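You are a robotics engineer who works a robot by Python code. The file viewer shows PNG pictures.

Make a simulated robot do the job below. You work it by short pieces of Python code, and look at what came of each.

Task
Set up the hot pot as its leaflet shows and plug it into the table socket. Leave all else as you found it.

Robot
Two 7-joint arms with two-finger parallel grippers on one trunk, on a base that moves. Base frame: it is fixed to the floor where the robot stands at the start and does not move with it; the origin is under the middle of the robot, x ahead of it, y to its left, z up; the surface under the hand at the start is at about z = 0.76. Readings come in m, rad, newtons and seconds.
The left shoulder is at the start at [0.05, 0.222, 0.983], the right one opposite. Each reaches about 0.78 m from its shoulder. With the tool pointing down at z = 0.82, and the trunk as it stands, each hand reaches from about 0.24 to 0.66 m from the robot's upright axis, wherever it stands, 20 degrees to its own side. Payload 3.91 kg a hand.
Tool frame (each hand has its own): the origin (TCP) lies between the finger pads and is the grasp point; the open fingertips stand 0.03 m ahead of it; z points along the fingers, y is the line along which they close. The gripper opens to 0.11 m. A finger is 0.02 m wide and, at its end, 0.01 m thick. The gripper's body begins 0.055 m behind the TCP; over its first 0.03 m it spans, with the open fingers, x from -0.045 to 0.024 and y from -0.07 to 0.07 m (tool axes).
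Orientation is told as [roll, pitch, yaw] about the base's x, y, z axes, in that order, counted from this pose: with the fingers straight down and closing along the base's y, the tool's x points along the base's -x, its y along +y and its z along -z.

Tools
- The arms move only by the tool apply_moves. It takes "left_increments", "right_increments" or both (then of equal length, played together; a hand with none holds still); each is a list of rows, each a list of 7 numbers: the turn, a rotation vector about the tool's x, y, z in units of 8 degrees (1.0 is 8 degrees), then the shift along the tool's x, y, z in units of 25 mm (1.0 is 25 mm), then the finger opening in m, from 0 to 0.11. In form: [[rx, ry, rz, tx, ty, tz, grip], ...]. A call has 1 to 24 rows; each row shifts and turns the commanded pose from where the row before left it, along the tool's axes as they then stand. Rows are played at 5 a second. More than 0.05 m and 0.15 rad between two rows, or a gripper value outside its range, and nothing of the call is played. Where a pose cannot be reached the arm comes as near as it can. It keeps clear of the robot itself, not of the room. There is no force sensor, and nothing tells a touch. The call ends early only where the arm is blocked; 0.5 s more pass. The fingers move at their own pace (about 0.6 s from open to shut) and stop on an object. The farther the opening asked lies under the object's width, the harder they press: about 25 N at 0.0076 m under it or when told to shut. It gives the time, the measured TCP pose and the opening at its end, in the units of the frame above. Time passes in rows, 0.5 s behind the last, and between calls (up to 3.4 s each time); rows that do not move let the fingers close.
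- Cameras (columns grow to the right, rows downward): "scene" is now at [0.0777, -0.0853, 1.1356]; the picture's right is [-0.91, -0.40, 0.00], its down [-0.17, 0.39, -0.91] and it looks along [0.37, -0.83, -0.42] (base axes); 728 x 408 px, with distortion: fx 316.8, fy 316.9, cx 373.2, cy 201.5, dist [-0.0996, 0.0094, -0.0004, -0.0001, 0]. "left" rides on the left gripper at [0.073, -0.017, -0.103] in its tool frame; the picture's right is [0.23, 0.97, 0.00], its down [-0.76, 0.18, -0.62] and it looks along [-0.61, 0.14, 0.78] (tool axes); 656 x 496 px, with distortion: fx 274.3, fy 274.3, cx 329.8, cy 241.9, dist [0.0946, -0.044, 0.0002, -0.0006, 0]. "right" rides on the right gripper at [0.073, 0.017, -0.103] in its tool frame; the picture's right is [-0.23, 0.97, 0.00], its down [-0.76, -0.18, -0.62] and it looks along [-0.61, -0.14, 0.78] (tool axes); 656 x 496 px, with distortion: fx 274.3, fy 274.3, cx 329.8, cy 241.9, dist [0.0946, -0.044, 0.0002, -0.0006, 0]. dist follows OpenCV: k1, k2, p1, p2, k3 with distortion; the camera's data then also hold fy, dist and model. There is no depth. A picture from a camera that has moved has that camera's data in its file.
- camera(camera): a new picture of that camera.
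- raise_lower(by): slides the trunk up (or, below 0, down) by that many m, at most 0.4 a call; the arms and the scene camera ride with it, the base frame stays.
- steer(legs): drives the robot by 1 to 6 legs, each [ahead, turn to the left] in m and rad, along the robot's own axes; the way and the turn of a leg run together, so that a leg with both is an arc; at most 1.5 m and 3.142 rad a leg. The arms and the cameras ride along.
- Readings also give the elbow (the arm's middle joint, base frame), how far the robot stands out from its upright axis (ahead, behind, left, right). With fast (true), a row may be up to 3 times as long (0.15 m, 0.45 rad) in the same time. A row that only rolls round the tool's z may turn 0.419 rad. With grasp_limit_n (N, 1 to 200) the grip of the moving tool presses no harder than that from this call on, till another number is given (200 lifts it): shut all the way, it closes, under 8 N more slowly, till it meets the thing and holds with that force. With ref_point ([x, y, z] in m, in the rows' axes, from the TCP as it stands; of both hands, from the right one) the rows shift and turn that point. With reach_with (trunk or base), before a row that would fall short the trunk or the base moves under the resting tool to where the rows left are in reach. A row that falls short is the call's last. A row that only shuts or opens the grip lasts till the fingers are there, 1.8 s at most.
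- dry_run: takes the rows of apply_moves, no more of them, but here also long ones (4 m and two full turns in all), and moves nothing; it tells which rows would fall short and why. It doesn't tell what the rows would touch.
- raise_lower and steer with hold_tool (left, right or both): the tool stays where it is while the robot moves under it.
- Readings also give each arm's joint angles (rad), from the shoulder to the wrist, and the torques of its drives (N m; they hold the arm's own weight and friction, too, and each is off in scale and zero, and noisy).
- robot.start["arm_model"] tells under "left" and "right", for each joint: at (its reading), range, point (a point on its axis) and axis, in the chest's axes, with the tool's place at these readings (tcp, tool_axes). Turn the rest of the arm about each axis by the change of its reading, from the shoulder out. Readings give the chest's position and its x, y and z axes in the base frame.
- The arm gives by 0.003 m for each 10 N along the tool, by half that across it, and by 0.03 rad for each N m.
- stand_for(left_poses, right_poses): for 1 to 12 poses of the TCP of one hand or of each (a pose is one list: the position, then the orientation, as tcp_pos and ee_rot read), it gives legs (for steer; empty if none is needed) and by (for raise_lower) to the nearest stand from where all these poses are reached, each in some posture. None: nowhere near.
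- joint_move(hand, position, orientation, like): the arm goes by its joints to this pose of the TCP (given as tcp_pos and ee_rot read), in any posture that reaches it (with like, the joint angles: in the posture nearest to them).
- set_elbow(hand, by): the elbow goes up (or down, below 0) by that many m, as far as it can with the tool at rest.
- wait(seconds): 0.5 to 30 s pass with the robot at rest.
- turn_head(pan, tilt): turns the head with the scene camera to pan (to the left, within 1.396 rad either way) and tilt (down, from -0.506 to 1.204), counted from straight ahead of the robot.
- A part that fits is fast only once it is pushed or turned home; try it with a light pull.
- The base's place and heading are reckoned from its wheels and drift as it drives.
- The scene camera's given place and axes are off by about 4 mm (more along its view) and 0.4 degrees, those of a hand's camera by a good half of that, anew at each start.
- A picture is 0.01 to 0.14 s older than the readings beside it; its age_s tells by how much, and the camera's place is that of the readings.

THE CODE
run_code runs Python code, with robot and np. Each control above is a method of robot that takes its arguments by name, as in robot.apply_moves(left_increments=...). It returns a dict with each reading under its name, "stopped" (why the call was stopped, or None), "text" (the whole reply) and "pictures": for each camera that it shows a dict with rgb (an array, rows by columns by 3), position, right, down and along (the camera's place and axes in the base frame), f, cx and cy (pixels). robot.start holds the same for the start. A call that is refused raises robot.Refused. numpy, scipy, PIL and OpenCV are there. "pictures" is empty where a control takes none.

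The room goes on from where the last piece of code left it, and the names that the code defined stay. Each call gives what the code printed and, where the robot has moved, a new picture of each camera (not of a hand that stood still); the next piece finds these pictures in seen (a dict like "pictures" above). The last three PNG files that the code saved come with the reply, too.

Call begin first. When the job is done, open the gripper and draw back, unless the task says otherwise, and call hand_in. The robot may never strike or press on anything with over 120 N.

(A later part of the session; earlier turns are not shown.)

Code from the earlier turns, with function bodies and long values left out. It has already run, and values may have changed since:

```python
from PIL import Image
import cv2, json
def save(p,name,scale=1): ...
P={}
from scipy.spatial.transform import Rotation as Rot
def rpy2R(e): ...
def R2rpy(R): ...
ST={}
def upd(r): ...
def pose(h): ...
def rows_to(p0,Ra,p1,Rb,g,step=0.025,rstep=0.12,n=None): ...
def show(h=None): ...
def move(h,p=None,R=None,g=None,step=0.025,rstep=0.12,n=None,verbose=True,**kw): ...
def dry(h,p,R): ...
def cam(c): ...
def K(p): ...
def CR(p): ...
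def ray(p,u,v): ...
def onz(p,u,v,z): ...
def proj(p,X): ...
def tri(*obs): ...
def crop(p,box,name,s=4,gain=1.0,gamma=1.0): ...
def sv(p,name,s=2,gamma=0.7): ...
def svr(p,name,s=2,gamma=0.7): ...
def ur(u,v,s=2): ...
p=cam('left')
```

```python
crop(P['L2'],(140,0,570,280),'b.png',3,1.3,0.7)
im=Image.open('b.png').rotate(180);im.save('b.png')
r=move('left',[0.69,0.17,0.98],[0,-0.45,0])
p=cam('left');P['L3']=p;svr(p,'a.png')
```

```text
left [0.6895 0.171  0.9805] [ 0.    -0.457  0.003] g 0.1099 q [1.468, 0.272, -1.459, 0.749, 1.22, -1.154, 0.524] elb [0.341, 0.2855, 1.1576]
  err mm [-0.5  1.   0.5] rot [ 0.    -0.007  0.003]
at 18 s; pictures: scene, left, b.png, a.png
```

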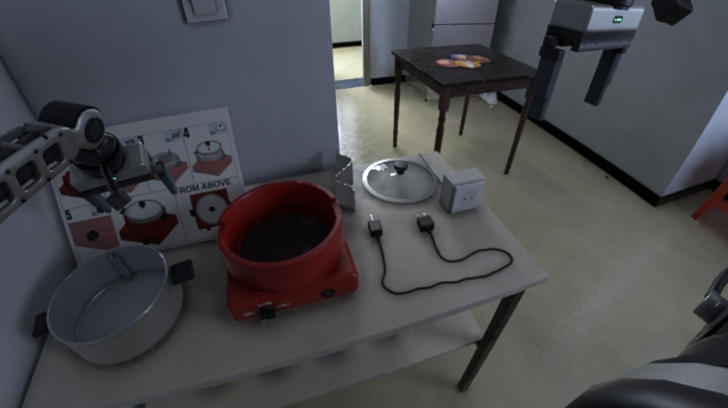

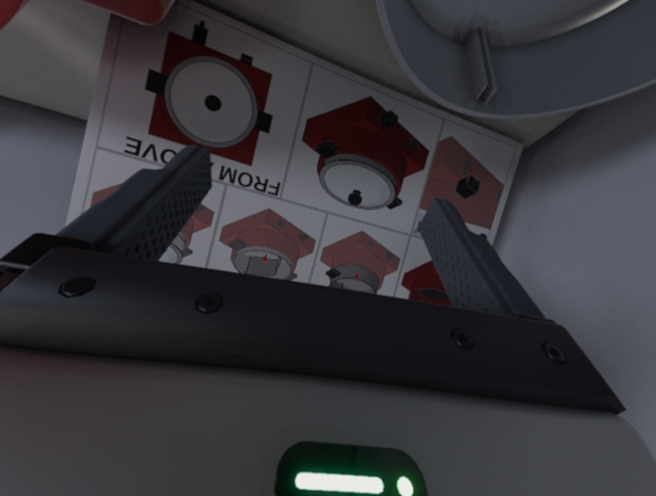

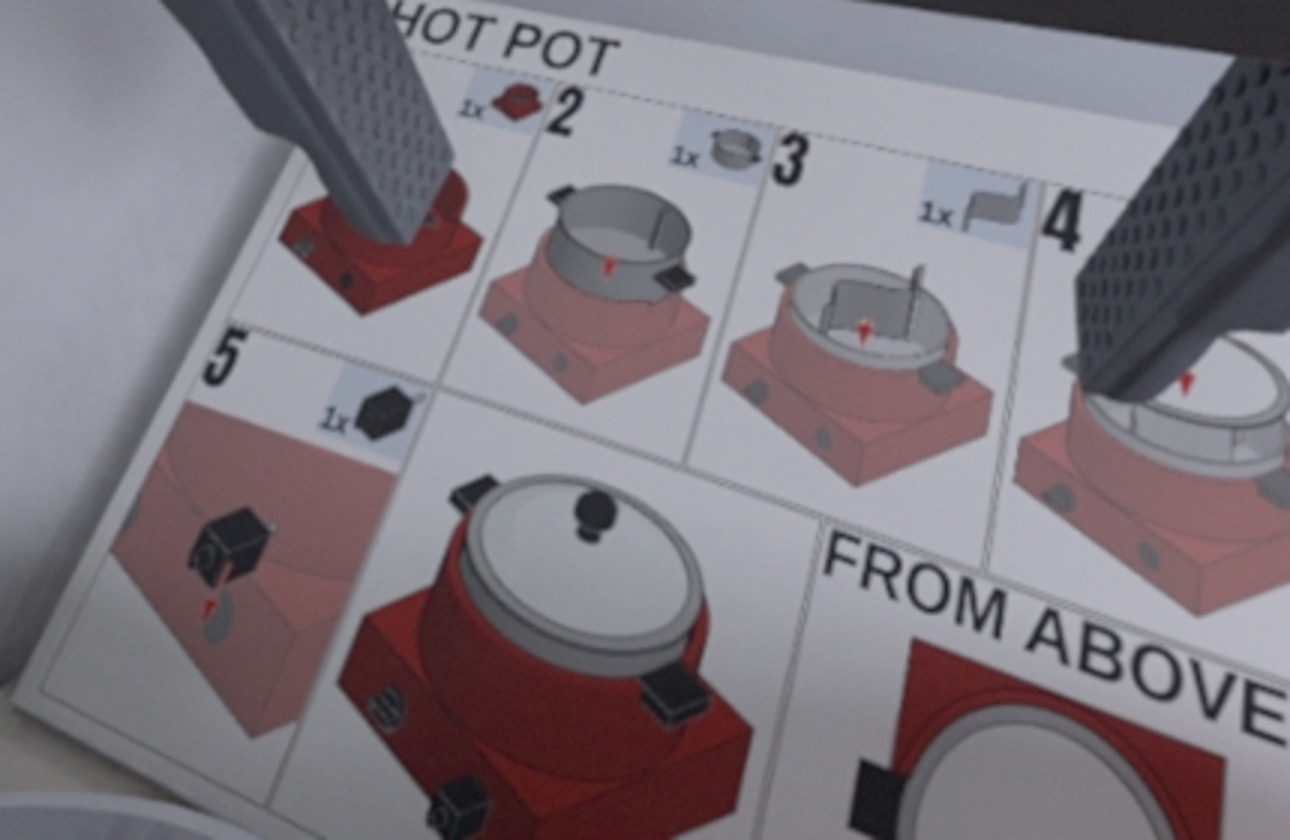

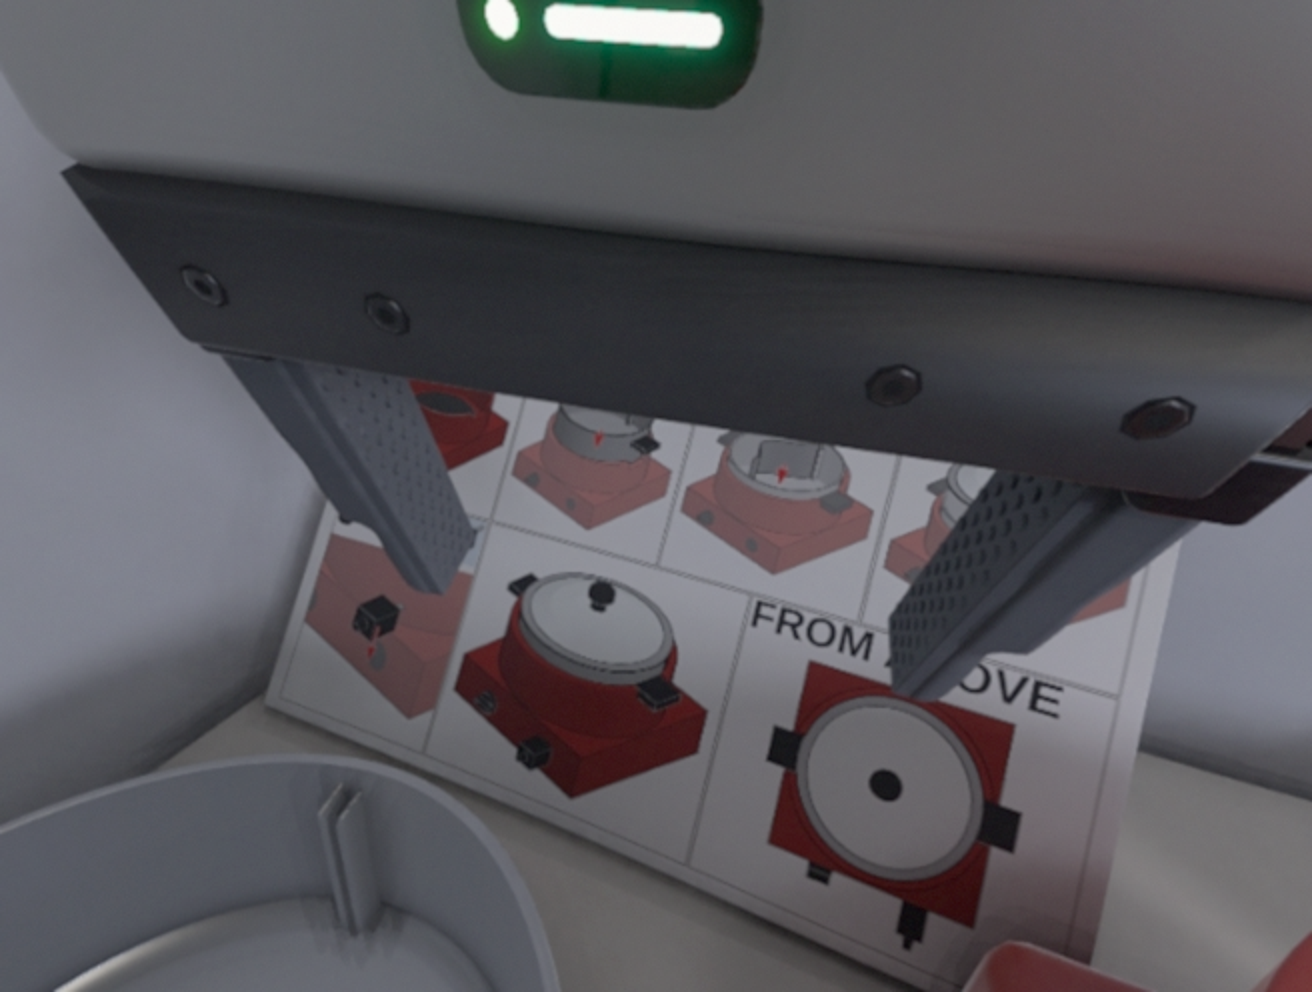

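```python
r=move('left',[0.56,0.22,1.05],[0,0.1,0])
p=cam('left');P['L4']=p;svr(p,'a.png')
r=move('left',[0.55,0.0,1.10],[0,0.1,0])
p=cam('left');P['L5']=p;svr(p,'b.png')
```

```text
left [0.5599 0.2183 1.051 ] [0.002 0.1   0.003] g 0.1099 q [1.606, 0.485, -1.415, 1.007, 1.555, -1.822, 0.534] elb [0.3205, 0.3421, 1.1955]
  err mm [-0.1 -1.7  1. ] rot [0.002 0.    0.003]
left [0.5494 0.0014 1.1011] [0.003 0.103 0.003] g 0.1099 q [1.705, -0.124, -1.356, 0.565, 1.543, -1.869, 0.714] elb [0.3387, 0.167, 1.2311]
  err mm [-0.6  1.4  1.1] rot [0.003 0.003 0.003]
at 22 s; pictures: scene, left, a.png, b.png
```

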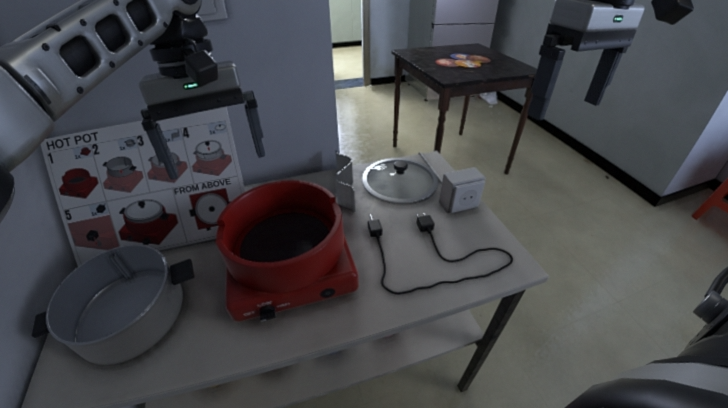

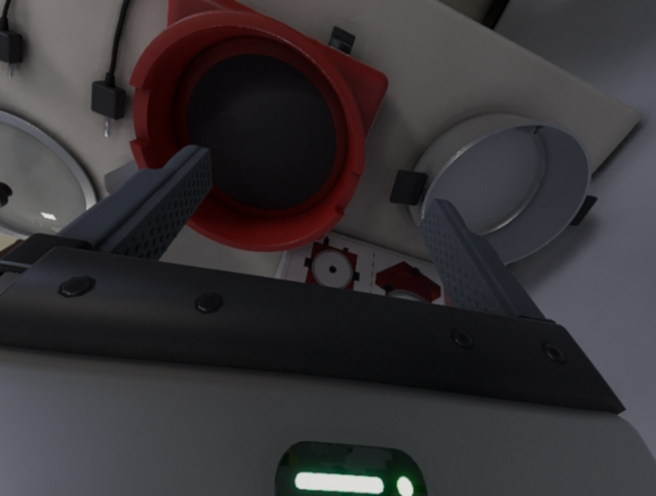

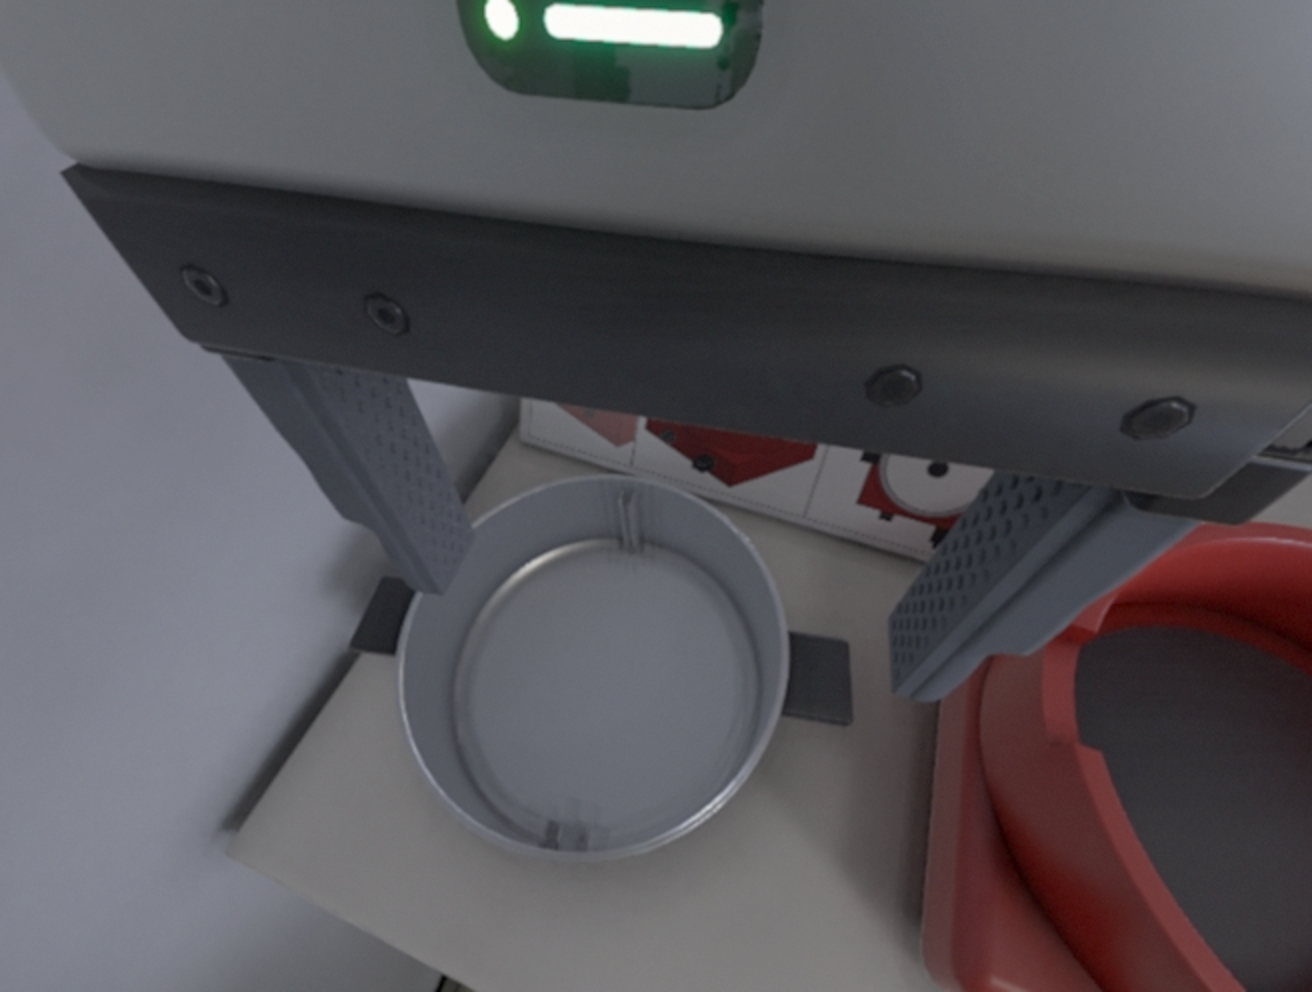

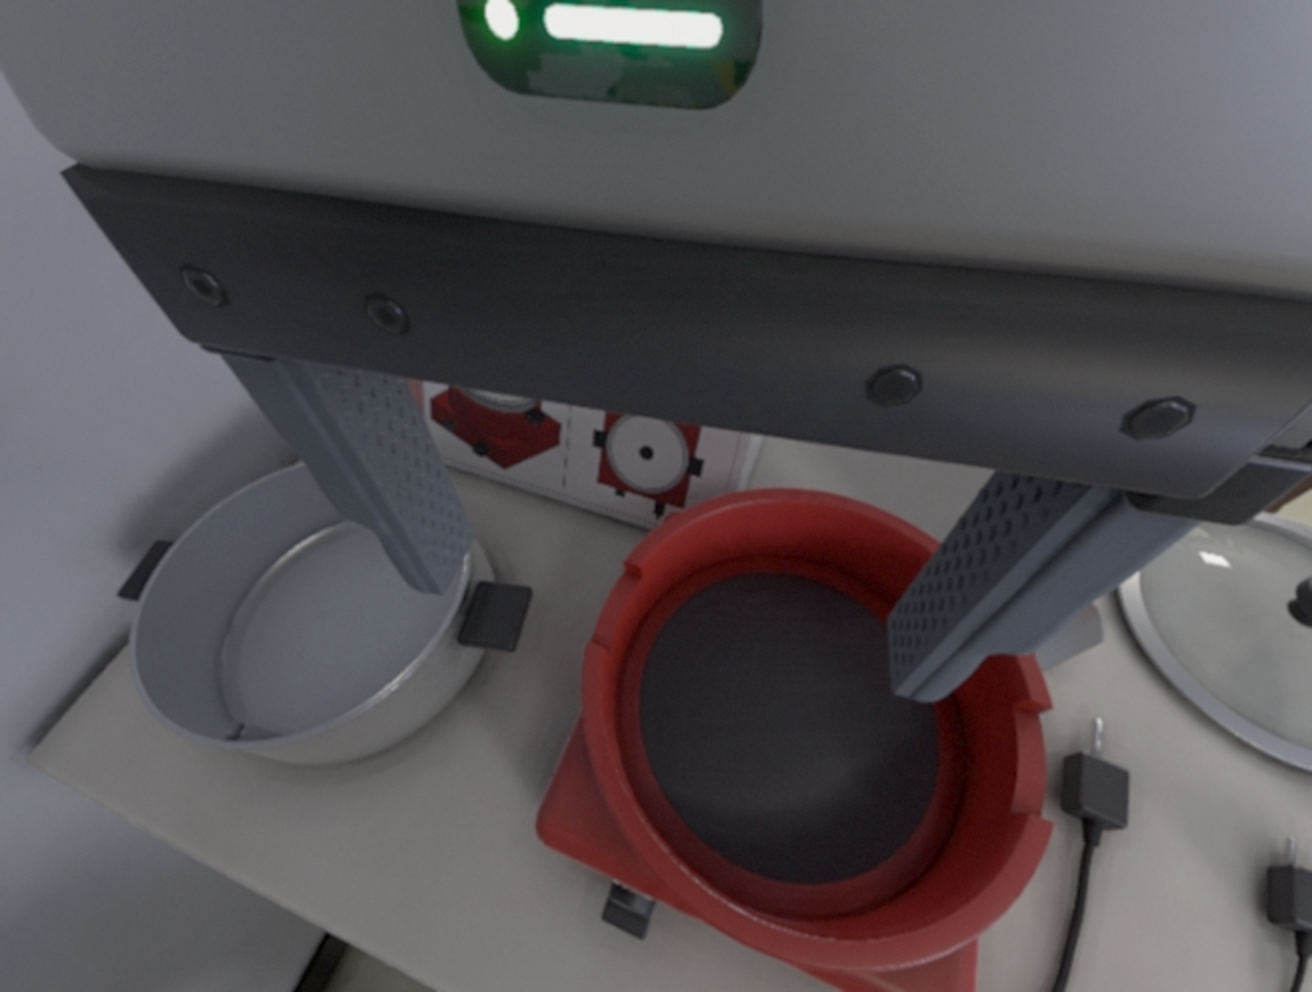

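```python
from scipy.optimize import least_squares
def fitcircle(obs,x0):
    rs=[ray(p,u,v) for p,pts in obs for u,v in pts]
    def f(x):
        out=[]
        for o,d in rs:
            X=o+d*(x[2]-o[2])/d[2]
            out.append((np.hypot(X[0]-x[0],X[1]-x[1])-x[3])*1000)
        return out
    s=least_squares(f,x0);return np.round(s.x,4),np.round(s.fun,1)
U=lambda L:[ur(*q) for q in L]
H=lambda L:[(u/2-.25,v/2-.25) for u,v in L]
print('pot rim',fitcircle([(P['L4'],U([(600,476),(700,497),(770,570),(790,660),(770,750),(690,832),(590,861),(490,840),(420,760),(398,670),(500,503)])),
 (P['L5'],U([(133,640),(160,560),(230,494),(160,715),(240,749),(330,728),(410,670),(462,595)])),
 (P['hi0'],H([(600,364),(660,378),(682,420),(650,468),(560,498),(495,478),(478,435),(520,385)]))],[0.6,0.25,0.85,0.1]))
for n,a,b,c in [('hR far out',(849,641),(532,587),(717,431)),('hR near out',(853,722),(514,648),(713,462)),('hL far out',(383,577),(155,541),(467,418)),('hL near out',(351,646),(118,595),(452,443))]:
    print(n,tri((P['L4'],*ur(*a)),(P['L5'],*ur(*b))),tri((P['L4'],*ur(*a)),(P['L5'],*ur(*b)),(P['hi0'],*H([c])[0])))
print('table FL',tri((P['L4'],*ur(228,853)),(P['L5'],*ur(28,760)),(P['L0'],607,146)))
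def ortho(p,z,x0,x1,y0,y1,res=0.0005,gamma=0.7,grid=0.02):
    xs=np.arange(x1,x0,-res);ys=np.arange(y1,y0,-res)
    Y,X=np.meshgrid(ys,xs)
    uv=proj(p,np.c_[X.ravel(),Y.ravel(),np.full(X.size,z)]).reshape(X.shape+(2,)).astype(np.float32)
    im=cv2.remap(p['rgb'],uv[...,0],uv[...,1],cv2.INTER_CUBIC)
    im=(np.clip(im/255.,0,1)**gamma*255).astype(np.uint8).copy()
    if grid:
        for x in np.arange(np.ceil(x0/grid)*grid,x1,grid):
            i=int(round((x1-x)/res));cv2.line(im,(0,i),(8,i),(255,255,0),1);cv2.putText(im,f'{x:.2f}',(10,i+4),0,0.4,(255,255,0),1)
            for y in np.arange(np.ceil(y0/grid)*grid,y1,grid):
                j=int(round((y1-y)/res));cv2.drawMarker(im,(j,i),(0,255,255),cv2.MARKER_CROSS,4,1)
        for y in np.arange(np.ceil(y0/grid)*grid,y1,grid):
            j=int(round((y1-y)/res));cv2.line(im,(j,0),(j,8),(255,255,0),1);cv2.putText(im,f'{y:.2f}',(j-18,20),0,0.35,(255,255,0),1)
    return im
print('base rim outer',fitcircle([(P['L5'],U([(790,489),(700,503),(640,546),(583,690),(600,780),(680,885),(780,952),(880,969),(980,932),(1040,860),(1036,670),(900,515)])),
 (P['L0'],[(297,89),(250,103),(216,160),(230,215),(300,251),(350,233),(377,180),(360,130)]),
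 (P['hi0'],H([(880,351),(950,368),(1005,402),(1023,470),(990,505),(930,520),(860,505),(800,470),(776,425),(820,365)]))],[0.6,-0.05,0.9,0.11]))
```

```text
pot rim (array([0.5991, 0.2667, 0.8568, 0.1092]), array([-0.2,  2. ,  1.2,  0.6,  2.1,  0.7, -0.5, -0.2, -2.5, -0.5,  1.9,
       -0. ,  3.6,  3.7, -1. ,  1. ,  0.4, -2. , -0.9, -5.5, -0.2,  0.4,
       -0.8,  0.3, -0.1,  0. , -3.6]))
hR far out (array([0.6332613 , 0.12119516, 0.83525943]), [0.1, 0.1]) (array([0.63353856, 0.12219901, 0.83297526]), [1.6, 0.7, 2.1])
hR near out (array([0.58754824, 0.11770381, 0.83414723]), [0.3, 0.3]) (array([0.58780297, 0.11844622, 0.8307806 ]), [1.8, 0.5, 1.8])
hL far out (array([0.60816088, 0.41084794, 0.84193512]), [0.8, 0.8]) (array([0.60998939, 0.41590133, 0.83453244]), [1.5, 2.2, 2.3])
hL near out (array([0.56458904, 0.40940333, 0.83825115]), [0.6, 0.6]) (array([0.56476311, 0.40991201, 0.8365766 ]), [0.9, 1.0, 1.4])
table FL (array([0.45166825, 0.4537292 , 0.77693582]), [0.9, 2.5, 2.6])
base rim outer (array([ 0.5882, -0.0656,  0.9079,  0.119 ]), array([ 3.5,  2.9, -0.3, -1.5, -2. , -5.4, -2.6, -0.2,  1.2,  2.5,  2.8,
        7.6, 12.4,  5.1, -4.8, -2.9,  1. , -2.1,  1.9,  5. ,  0.3, -6.7,
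       -3. , -2.7, -2.4, -1.7, -5. , -1.5,  0.9, -2.4]))
at 22 s; pictures: none, as the robot has not moved
```

```python
a=ortho(P['L5'],0.905,0.44,0.74,-0.22,0.10);b=ortho(P['L0'],0.905,0.44,0.74,-0.22,0.10);c=ortho(P['hi0'],0.905,0.44,0.74,-0.22,0.10);d=ortho(P['hi1'],0.905,0.44,0.74,-0.22,0.10)
Image.fromarray(np.vstack([np.hstack([a,b]),np.hstack([c,d])])).save('a.png')
z=0.855
a=ortho(P['L4'],z,0.46,0.74,0.09,0.44);b=ortho(P['L5'],z,0.46,0.74,0.09,0.44);c=ortho(P['hi0'],z,0.46,0.74,0.09,0.44);d=ortho(P['L0'],z,0.46,0.74,0.09,0.44)
Image.fromarray(np.vstack([np.hstack([a,b]),np.hstack([c,d])])).save('b.png')
```

```text
at 22 s; pictures: a.png, b.png
```

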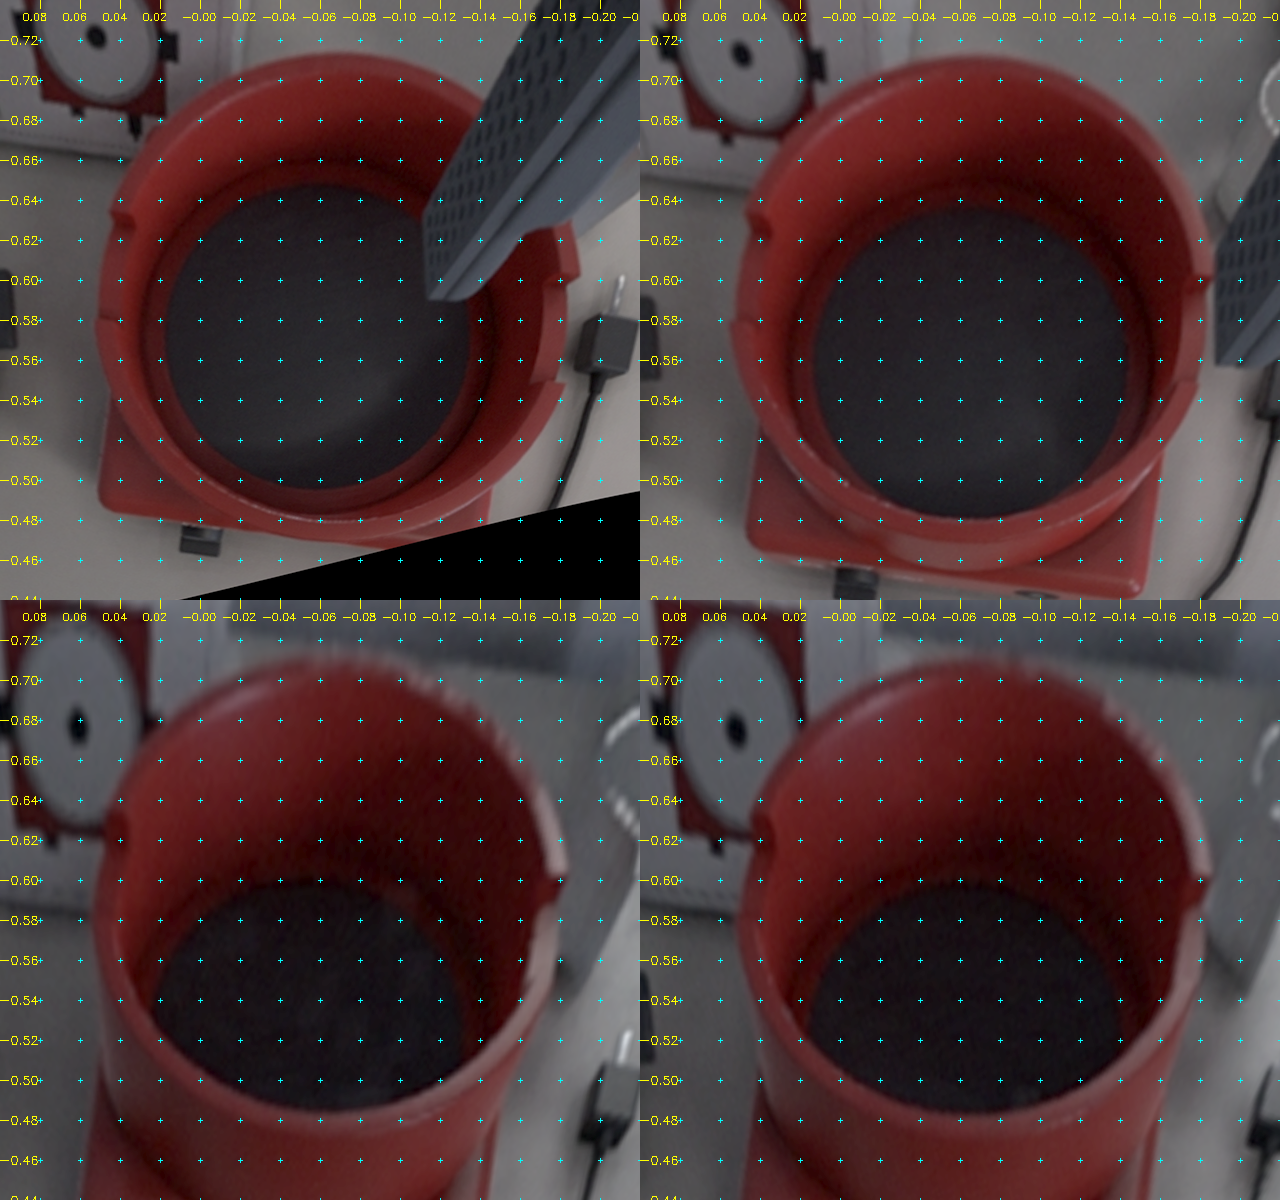

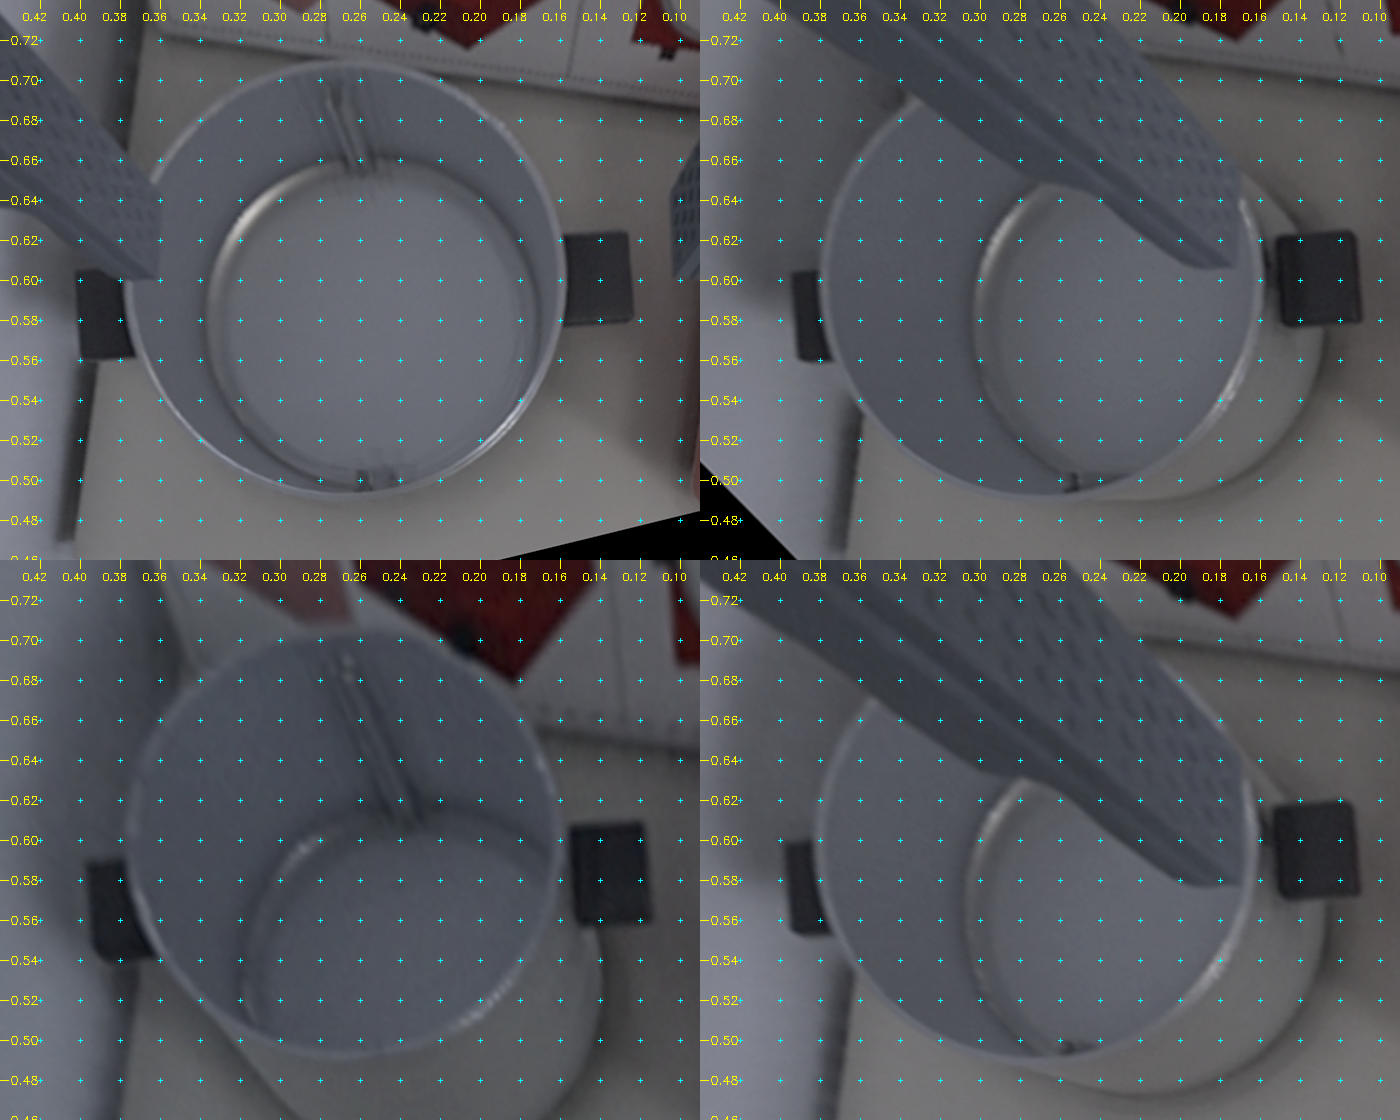

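```python
def line2d(obs):
    A=[];b=[]
    for p,u,v in obs:
        o,d=ray(p,u,v);n=np.array([-d[1],d[0]]);n/=np.linalg.norm(n);A.append(n);b.append(n@o[:2])
    x=np.linalg.lstsq(np.array(A),np.array(b),rcond=None)[0];return x,np.array(A)@x-b
print('corner',line2d([(P['L1'],*ur(484,430)),(P['L2'],*ur(458,405)),(P['hi0'],570/2,128/2),(P['hi1'],40/2,180/2),(P[2],912/2,15/2),(P[1],420/2,10/2)]))
for p,pts in [(P['hi0'],[(520,790),(555,720)]),(P[2],[(570,810),(660,735),(735,670)]),(P[1],[(450,790),(470,755)])]:
    for u,v in pts: print('skirt top z.08',np.round(onz(p,u/2,v/2,0.08),3))
for p,pts in [(P['hi0'],[(530,805),(575,710)]),(P[2],[(610,810),(670,760),(740,690)]),(P[1],[(470,810),(493,760)])]:
    for u,v in pts: print('floor',np.round(onz(p,u/2,v/2,0.0),3))
for u,v in [(228,853),(350,660),(520,430)]: print('table edge',np.round(onz(P['L4'],*ur(u,v),0.76),3))
print('back wall right edge',line2d([(P['hi0'],1085/2,250/2),(P['hi1'],668/2,150/2),(P[0],628/2,150/2),(P[1],1005/2,130/2)]))
for h,p,yaw in [('left',[0.587,0.398,0.855],np.pi/2+0.08),('left',[0.587,0.398,0.855],-np.pi/2+0.08),('right',[0.61,0.135,0.855],np.pi/2+0.08),('right',[0.61,0.135,0.855],-np.pi/2+0.08)]:
    print(h,yaw);dry(h,p,[0,0,yaw])
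```

```text
corner (array([0.9970663 , 0.39733009]), array([ 0.0011075 , -0.00101828, -0.00150049,  0.00280399,  0.00066036,
       -0.00205364]))
skirt top z.08 [0.436 0.473 0.08 ]
skirt top z.08 [0.572 0.455 0.08 ]
skirt top z.08 [0.3   0.507 0.08 ]
skirt top z.08 [0.475 0.473 0.08 ]
skirt top z.08 [0.648 0.441 0.08 ]
skirt top z.08 [0.562 0.472 0.08 ]
skirt top z.08 [0.621 0.457 0.08 ]
floor [0.434 0.473 0.   ]
floor [0.628 0.45  0.   ]
floor [0.353 0.488 0.   ]
floor [0.478 0.462 0.   ]
floor [0.659 0.439 0.   ]
floor [0.564 0.462 0.   ]
floor [0.652 0.448 0.   ]
table edge [0.451 0.464 0.76 ]
table edge [0.572 0.455 0.76 ]
table edge [0.807 0.413 0.76 ]
back wall right edge (array([ 0.90489111, -0.30540698]), array([ 0.00049646,  0.00090947, -0.00064792, -0.00075794]))
left 1.6507963267948966
every row is in reach
left -1.4907963267948965
every row is in reach
right 1.6507963267948966
right hand would fall short: row 5, 6, 7, 8, 9, 10 (row 5: joint 1, 2 at its end (1 is at the shoulder); short by 0.012 m and 0.035 rad; no clear posture reaches the last pose from here; it does with the base 0.2 m ahead and 0.0 to the left; with reach_with the robot looks for a place from which the rows are in reach)
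right -1.4907963267948965
right hand would fall short: row 5, 6, 7, 8, 9, 10 (row 5: joint 1, 2 at its end (1 is at the shoulder); short by 0.012 m and 0.017 rad; no clear posture reaches the last pose from here; it does with the base 0.2 m ahead and 0.0 to the left; with reach_with the robot looks for a place from which the rows are in reach)
at 22 s; pictures: scene
```

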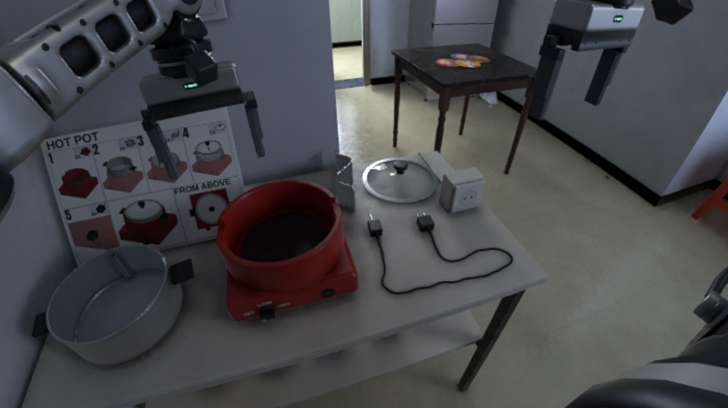

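```python
upd(robot.turn_head(pan=0,tilt=1.2))
p=cam('scene');sv(p,'a.png');P['down']=p
print(p['position'])
print(robot.stand_for(left_poses=[[0.587,0.398,0.85,0,0,1.65],[0.608,0.064,1.02,0,0,1.43],[0.608,0.064,0.92,0,0,1.43]],right_poses=[[0.61,0.135,0.85,0,0,1.65],[0.61,0.135,1.02,0,0,1.65],[0.572,-0.196,0.92,0,0,1.43]])['text'])
print(onz(P['hi1'],1098/2,550/2,0.76))
```

```text
[0.0963 0.     1.2782]
legs: [[0.0, 0.785], [0.2121, 0.0], [0.0, -0.785]]
by: -0.1
[ 0.31342567 -0.55685377  0.76      ]
at 23 s; pictures: scene, a.png
```

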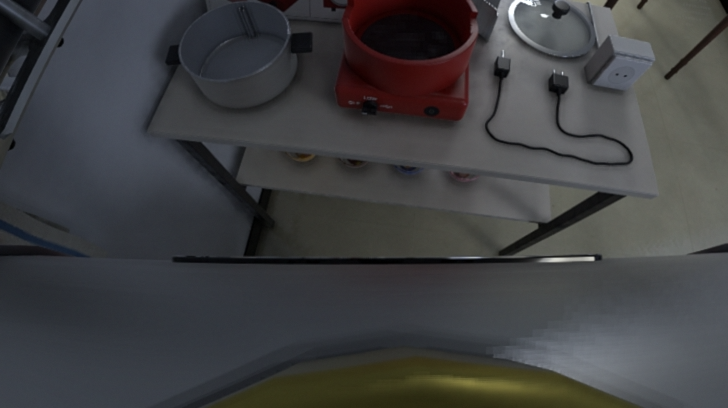

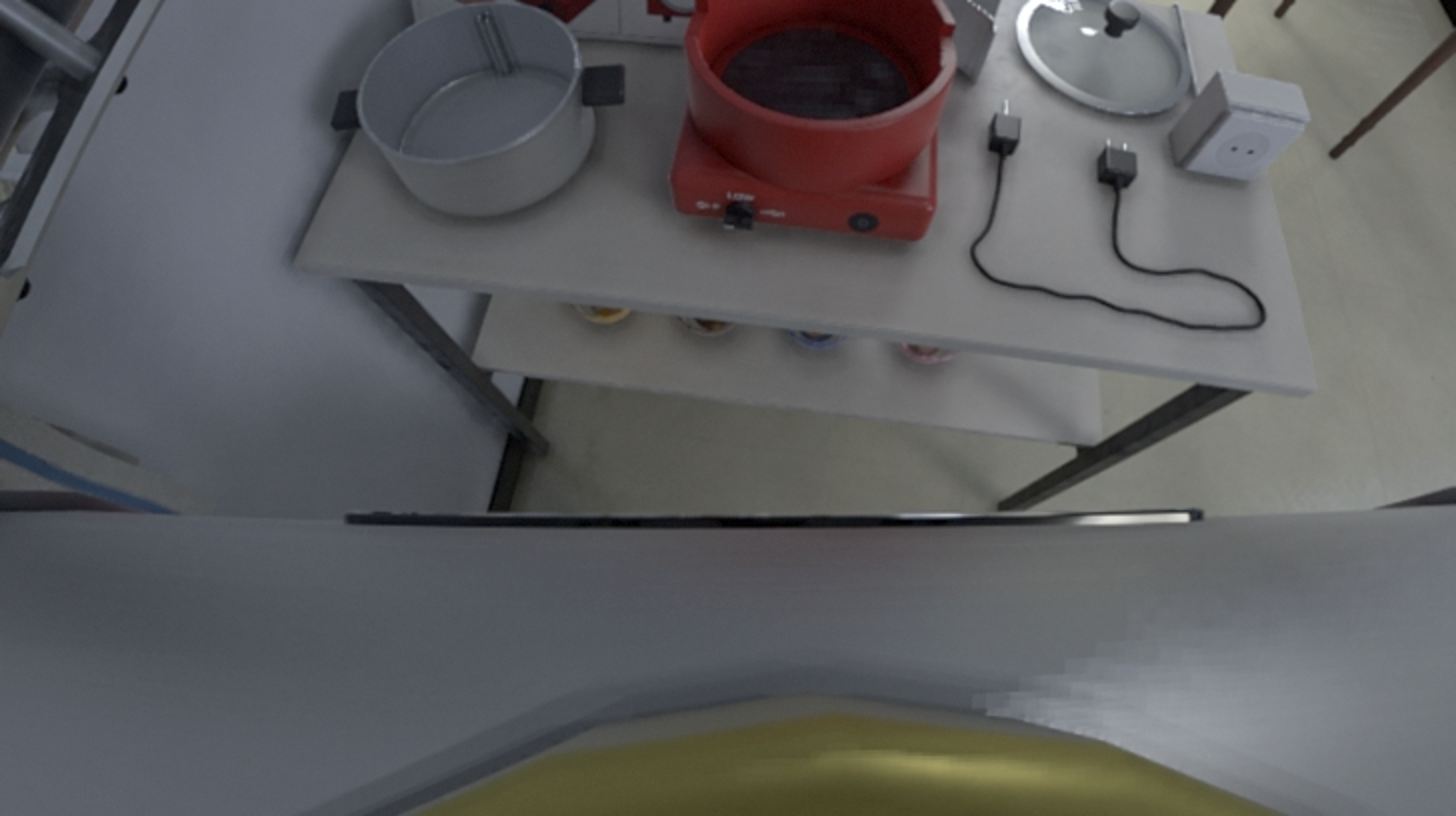

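```python
dry('right',[0.30,-0.36,1.10],[0,0,1.57])
r=move('right',[0.30,-0.36,1.10],[0,0,1.57])
p=cam('right');P['R1']=p;svr(p,'a.png')
```

```text
every row is in reach
right [ 0.2999 -0.3596  1.1012] [-0.004  0.003  1.57 ] g 0.1101 q [0.049, 1.681, 0.295, 2.194, 1.861, -1.78, -0.904] elb [0.0682, -0.5164, 1.2255]
  err mm [-0.1  0.4  1.2] rot [-0.003 -0.004  0.   ]
at 26 s; pictures: scene, right, a.png
```

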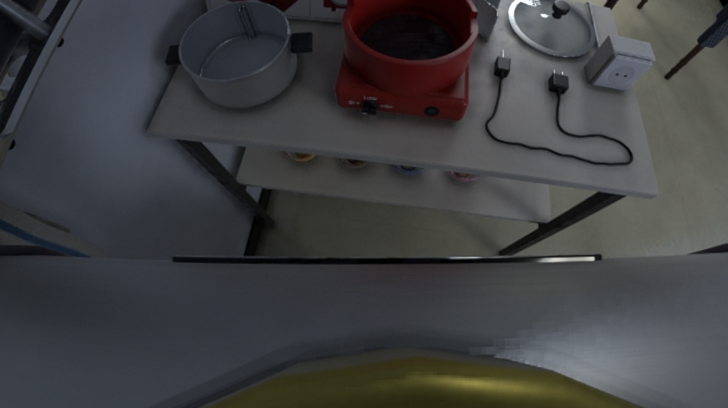

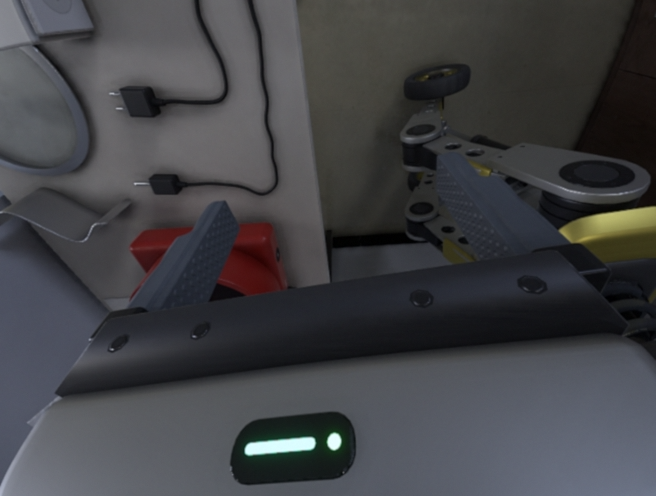

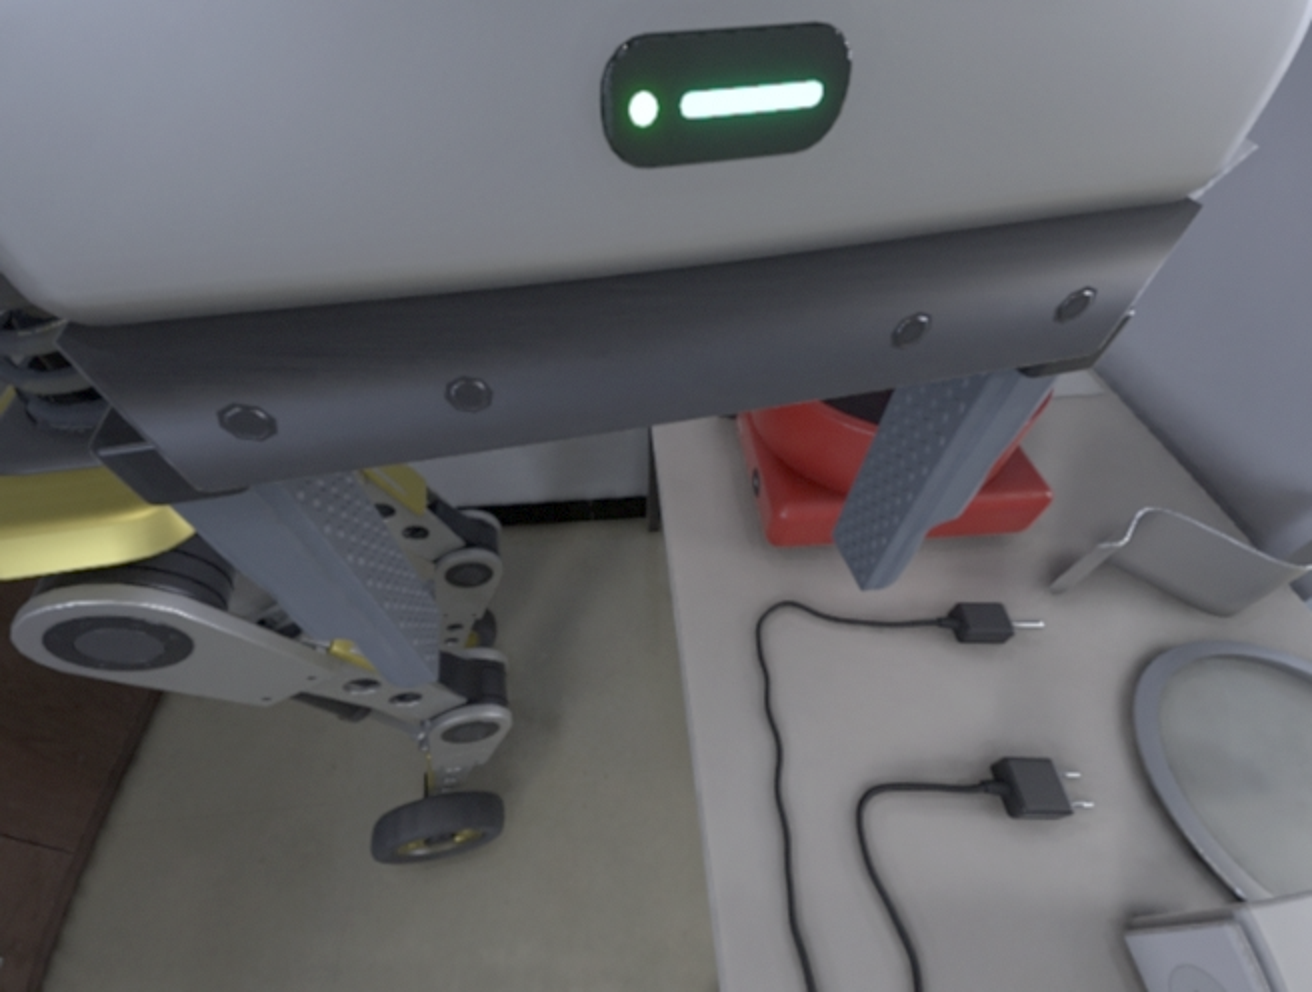

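```python
p=P['R1']
for z in (0.35,0.45,0.55): print('knee',z,np.round(onz(p,*ur(512,720),z),3),np.round(onz(p,*ur(502,570),z),3))
print('wheel',np.round(onz(p,*ur(503,815),0.1),3),np.round(onz(p,*ur(372,840),0.1),3))
print('cab',[np.round(onz(p,*ur(*q),0.0),3) for q in [(165,695),(45,985)]])
AM=robot.start['arm_model']
def fk(h,q,full=False):
    m=AM[h];T=np.eye(4);pts=[]
    for i in range(7):
        a=np.array(m['axis'][i]);a=a/np.linalg.norm(a);pt=np.array(m['point'][i])
        pts.append(T[:3,:3]@pt+T[:3,3])
        R=Rot.from_rotvec(a*(q[i]-m['at'][i])).as_matrix();A=np.eye(4);A[:3,:3]=R;A[:3,3]=pt-R@pt;T=T@A
    p=T[:3,:3]@np.array(m['tcp'])+T[:3,3];R=T[:3,:3]@np.array(m['tool_axes']).T
    return (p,R,np.array(pts)) if full else (p,R)
def chest(b): return np.array([b[0],b[1],b[3]]),Rot.from_euler('z',b[2]).as_matrix()
def curbase(): return [ST['chest position'][0],ST['chest position'][1],ST['robot x, y, heading'][2],ST['chest position'][2]]
def ik(h,p,R,b=None,q0=None,elb=None):
    if b is None:b=curbase()
    if q0 is None:q0=ST[h+'_joint angles']
    R=np.array(R,float)
    if R.shape==(3,):R=rpy2R(R)
    c,Rc=chest(b);pl=Rc.T@(np.array(p)-c);Rl=Rc.T@R
    rg=np.array(AM[h]['range']);q0=np.clip(q0,rg[:,0]+1e-3,rg[:,1]-1e-3)
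    def f(q):
        a,Ra,pts=fk(h,q,True)
        return np.r_[(a-pl)*100,Rot.from_matrix(Ra@Rl.T).as_rotvec()*30,(q-q0)*0.02]
    s=least_squares(f,q0,bounds=(rg[:,0],rg[:,1]))
    a,Ra,pts=fk(h,s.x,True)
    return dict(q=np.round(s.x,2),err=round(float(np.linalg.norm(a-pl)),4),rerr=round(float(np.linalg.norm(s.fun[3:6])/30),3),elb=np.round(Rc@pts[3]+c,3),wr=np.round(Rc@pts[5]+c,3))
for h in('left','right'): print(fk(h,ST[h+'_joint angles'])[0]+ST['chest position'],ST[h+'_tcp_pos'])
for b in ([0.12,0.0,0.1,1.12],[0.12,0,0.2,1.12],[0.15,0,0.15,1.15]):
    print(b)
    for h,p,e in [('left',[0.587,0.395,0.855],[0,0,-1.49]),('left',[0.59,0.395,1.04],[0,0,-1.49]),('left',[0.608,0.064,1.04],[0,0,-1.71]),('left',[0.608,0.064,0.92],[0,0,-1.71]),('right',[0.61,0.135,0.855],[0,0,1.65]),('right',[0.61,0.135,1.04],[0,0,1.65]),('right',[0.572,-0.196,1.04],[0,0,1.43]),('right',[0.572,-0.196,0.92],[0,0,1.43])]:
        print(h,p,ik(h,p,e,b))
```

```text
knee 0.35 [ 0.145 -0.123  0.35 ] [0.145 0.146 0.35 ]
knee 0.45 [ 0.161 -0.159  0.45 ] [0.161 0.078 0.45 ]
knee 0.55 [ 0.177 -0.195  0.55 ] [0.177 0.01  0.55 ]
wheel [ 0.08 -0.19  0.1 ] [-0.135 -0.173  0.1  ]
cab [array([-0.613,  0.231,  0.   ]), array([-0.686, -0.253,  0.   ])]
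[0.5485226  0.00205114 1.10114403] [0.5504, 0.0026, 1.1006]
[ 0.29892337 -0.35952716  1.10084784] [0.2999, -0.3596, 1.1012]
[0.12, 0.0, 0.1, 1.12]
left [0.587, 0.395, 0.855] {'q': array([ 1.36,  0.94, -1.5 ,  1.38,  1.47, -1.45, -1.15]), 'err': 0.0, 'rerr': 0.0, 'elb': array([0.311, 0.472, 1.081]), 'wr': array([0.587, 0.395, 1.045])}
left [0.59, 0.395, 1.04] {'q': array([ 1.65,  0.9 , -1.32,  1.33,  1.54, -1.89, -1.16]), 'err': 0.0, 'rerr': 0.0, 'elb': array([0.325, 0.465, 1.141]), 'wr': array([0.59 , 0.395, 1.23 ])}
left [0.608, 0.064, 1.04] {'q': array([ 1.66,  0.16, -1.32,  1.24,  1.56, -1.85, -0.72]), 'err': 0.0, 'rerr': 0.0, 'elb': array([0.439, 0.284, 1.15 ]), 'wr': array([0.608, 0.064, 1.23 ])}
left [0.608, 0.064, 0.92] {'q': array([ 1.49,  0.2 , -1.48,  1.31,  1.47, -1.62, -0.71]), 'err': 0.0, 'rerr': 0.0, 'elb': array([0.437, 0.296, 1.097]), 'wr': array([0.608, 0.064, 1.11 ])}
right [0.61, 0.135, 0.855] {'q': array([-1.15,  2.57,  1.02,  1.93,  1.78, -0.86, -0.32]), 'err': 0.1902, 'rerr': 0.309, 'elb': array([ 0.446, -0.339,  1.216]), 'wr': array([ 0.534, -0.086,  1.107])}
right [0.61, 0.135, 1.04] {'q': array([-1.15,  2.57,  1.39,  1.81,  1.9 , -1.23, -0.35]), 'err': 0.1538, 'rerr': 0.309, 'elb': array([ 0.445, -0.337,  1.223]), 'wr': array([ 0.54 , -0.065,  1.222])}
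right [0.572, -0.196, 1.04] {'q': array([-0.65,  2.43,  0.69,  1.8 ,  2.19, -1.3 , -0.64]), 'err': 0.0, 'rerr': 0.0, 'elb': array([ 0.364, -0.384,  1.297]), 'wr': array([ 0.572, -0.196,  1.23 ])}
right [0.572, -0.196, 0.92] {'q': array([-0.91,  2.42,  0.64,  1.87,  1.96, -1.04, -0.52]), 'err': 0.0, 'rerr': 0.0, 'elb': array([ 0.402, -0.383,  1.249]), 'wr': array([ 0.572, -0.196,  1.11 ])}
[0.12, 0, 0.2, 1.12]
left [0.587, 0.395, 0.855] {'q': array([ 1.37,  0.76, -1.5 ,  1.26,  1.45, -1.47, -1.19]), 'err': 0.0, 'rerr': 0.0, 'elb': array([0.307, 0.459, 1.077]), 'wr': array([0.587, 0.395, 1.045])}
left [0.59, 0.395, 1.04] {'q': array([ 1.66,  0.72, -1.34,  1.2 ,  1.53, -1.87, -1.21]), 'err': 0.0, 'rerr': 0.0, 'elb': array([0.32 , 0.452, 1.147]), 'wr': array([0.59 , 0.395, 1.23 ])}
left [0.608, 0.064, 1.04] {'q': array([ 1.68,  0.  , -1.33,  1.09,  1.56, -1.83, -0.82]), 'err': 0.0, 'rerr': 0.0, 'elb': array([0.418, 0.268, 1.156]), 'wr': array([0.608, 0.064, 1.23 ])}
left [0.608, 0.064, 0.92] {'q': array([ 1.49,  0.05, -1.49,  1.17,  1.47, -1.62, -0.79]), 'err': 0.0, 'rerr': 0.0, 'elb': array([0.418, 0.281, 1.099]), 'wr': array([0.608, 0.064, 1.11 ])}
right [0.61, 0.135, 0.855] {'q': array([-1.15,  2.57,  0.98,  1.89,  1.79, -0.89, -0.28]), 'err': 0.158, 'rerr': 0.262, 'elb': array([ 0.479, -0.305,  1.215]), 'wr': array([ 0.554, -0.051,  1.101])}
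right [0.61, 0.135, 1.04] {'q': array([-1.15,  2.57,  1.38,  1.75,  1.9 , -1.3 , -0.31]), 'err': 0.1222, 'rerr': 0.25, 'elb': array([ 0.477, -0.303,  1.222]), 'wr': array([ 0.561, -0.027,  1.224])}
right [0.572, -0.196, 1.04] {'q': array([-0.54,  2.29,  0.6 ,  1.89,  2.13, -1.34, -0.58]), 'err': 0.0, 'rerr': 0.0, 'elb': array([ 0.373, -0.397,  1.287]), 'wr': array([ 0.572, -0.196,  1.23 ])}
right [0.572, -0.196, 0.92] {'q': array([-0.82,  2.27,  0.55,  1.96,  1.89, -1.07, -0.47]), 'err': 0.0, 'rerr': 0.0, 'elb': array([ 0.41 , -0.394,  1.244]), 'wr': array([ 0.572, -0.196,  1.11 ])}
[0.15, 0, 0.15, 1.15]
left [0.587, 0.395, 0.855] {'q': array([ 1.32,  0.93, -1.54,  1.45,  1.44, -1.38, -1.11]), 'err': 0.0, 'rerr': 0.0, 'elb': array([0.317, 0.48 , 1.103]), 'wr': array([0.587, 0.395, 1.045])}
left [0.59, 0.395, 1.04] {'q': array([ 1.58,  0.93, -1.33,  1.46,  1.55, -1.83, -1.11]), 'err': 0.0, 'rerr': 0.0, 'elb': array([0.324, 0.48 , 1.158]), 'wr': array([0.59 , 0.395, 1.23 ])}
left [0.608, 0.064, 1.04] {'q': array([ 1.6 ,  0.16, -1.34,  1.38,  1.55, -1.81, -0.64]), 'err': 0.0, 'rerr': 0.0, 'elb': array([0.455, 0.3  , 1.163]), 'wr': array([0.608, 0.064, 1.23 ])}
left [0.608, 0.064, 0.92] {'q': array([ 1.44,  0.19, -1.53,  1.41,  1.44, -1.57, -0.64]), 'err': 0.0, 'rerr': 0.0, 'elb': array([0.451, 0.306, 1.113]), 'wr': array([0.608, 0.064, 1.11 ])}
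right [0.61, 0.135, 0.855] {'q': array([-1.15,  2.57,  0.95,  1.98,  1.74, -0.82, -0.24]), 'err': 0.1797, 'rerr': 0.281, 'elb': array([ 0.493, -0.323,  1.245]), 'wr': array([ 0.557, -0.072,  1.117])}
right [0.61, 0.135, 1.04] {'q': array([-1.15,  2.57,  1.34,  1.86,  1.89, -1.22, -0.26]), 'err': 0.1332, 'rerr': 0.266, 'elb': array([ 0.491, -0.321,  1.252]), 'wr': array([ 0.564, -0.042,  1.232])}
right [0.572, -0.196, 1.04] {'q': array([-0.59,  2.3 ,  0.61,  2.  ,  2.08, -1.24, -0.51]), 'err': 0.0, 'rerr': 0.0, 'elb': array([ 0.391, -0.405,  1.313]), 'wr': array([ 0.572, -0.196,  1.23 ])}
right [0.572, -0.196, 0.92] {'q': array([-0.9 ,  2.3 ,  0.57,  2.03,  1.8 , -0.99, -0.37]), 'err': 0.0, 'rerr': 0.0, 'elb': array([ 0.436, -0.398,  1.265]), 'wr': array([ 0.572, -0.196,  1.11 ])}
at 26 s; pictures: none, as the robot has not moved
```

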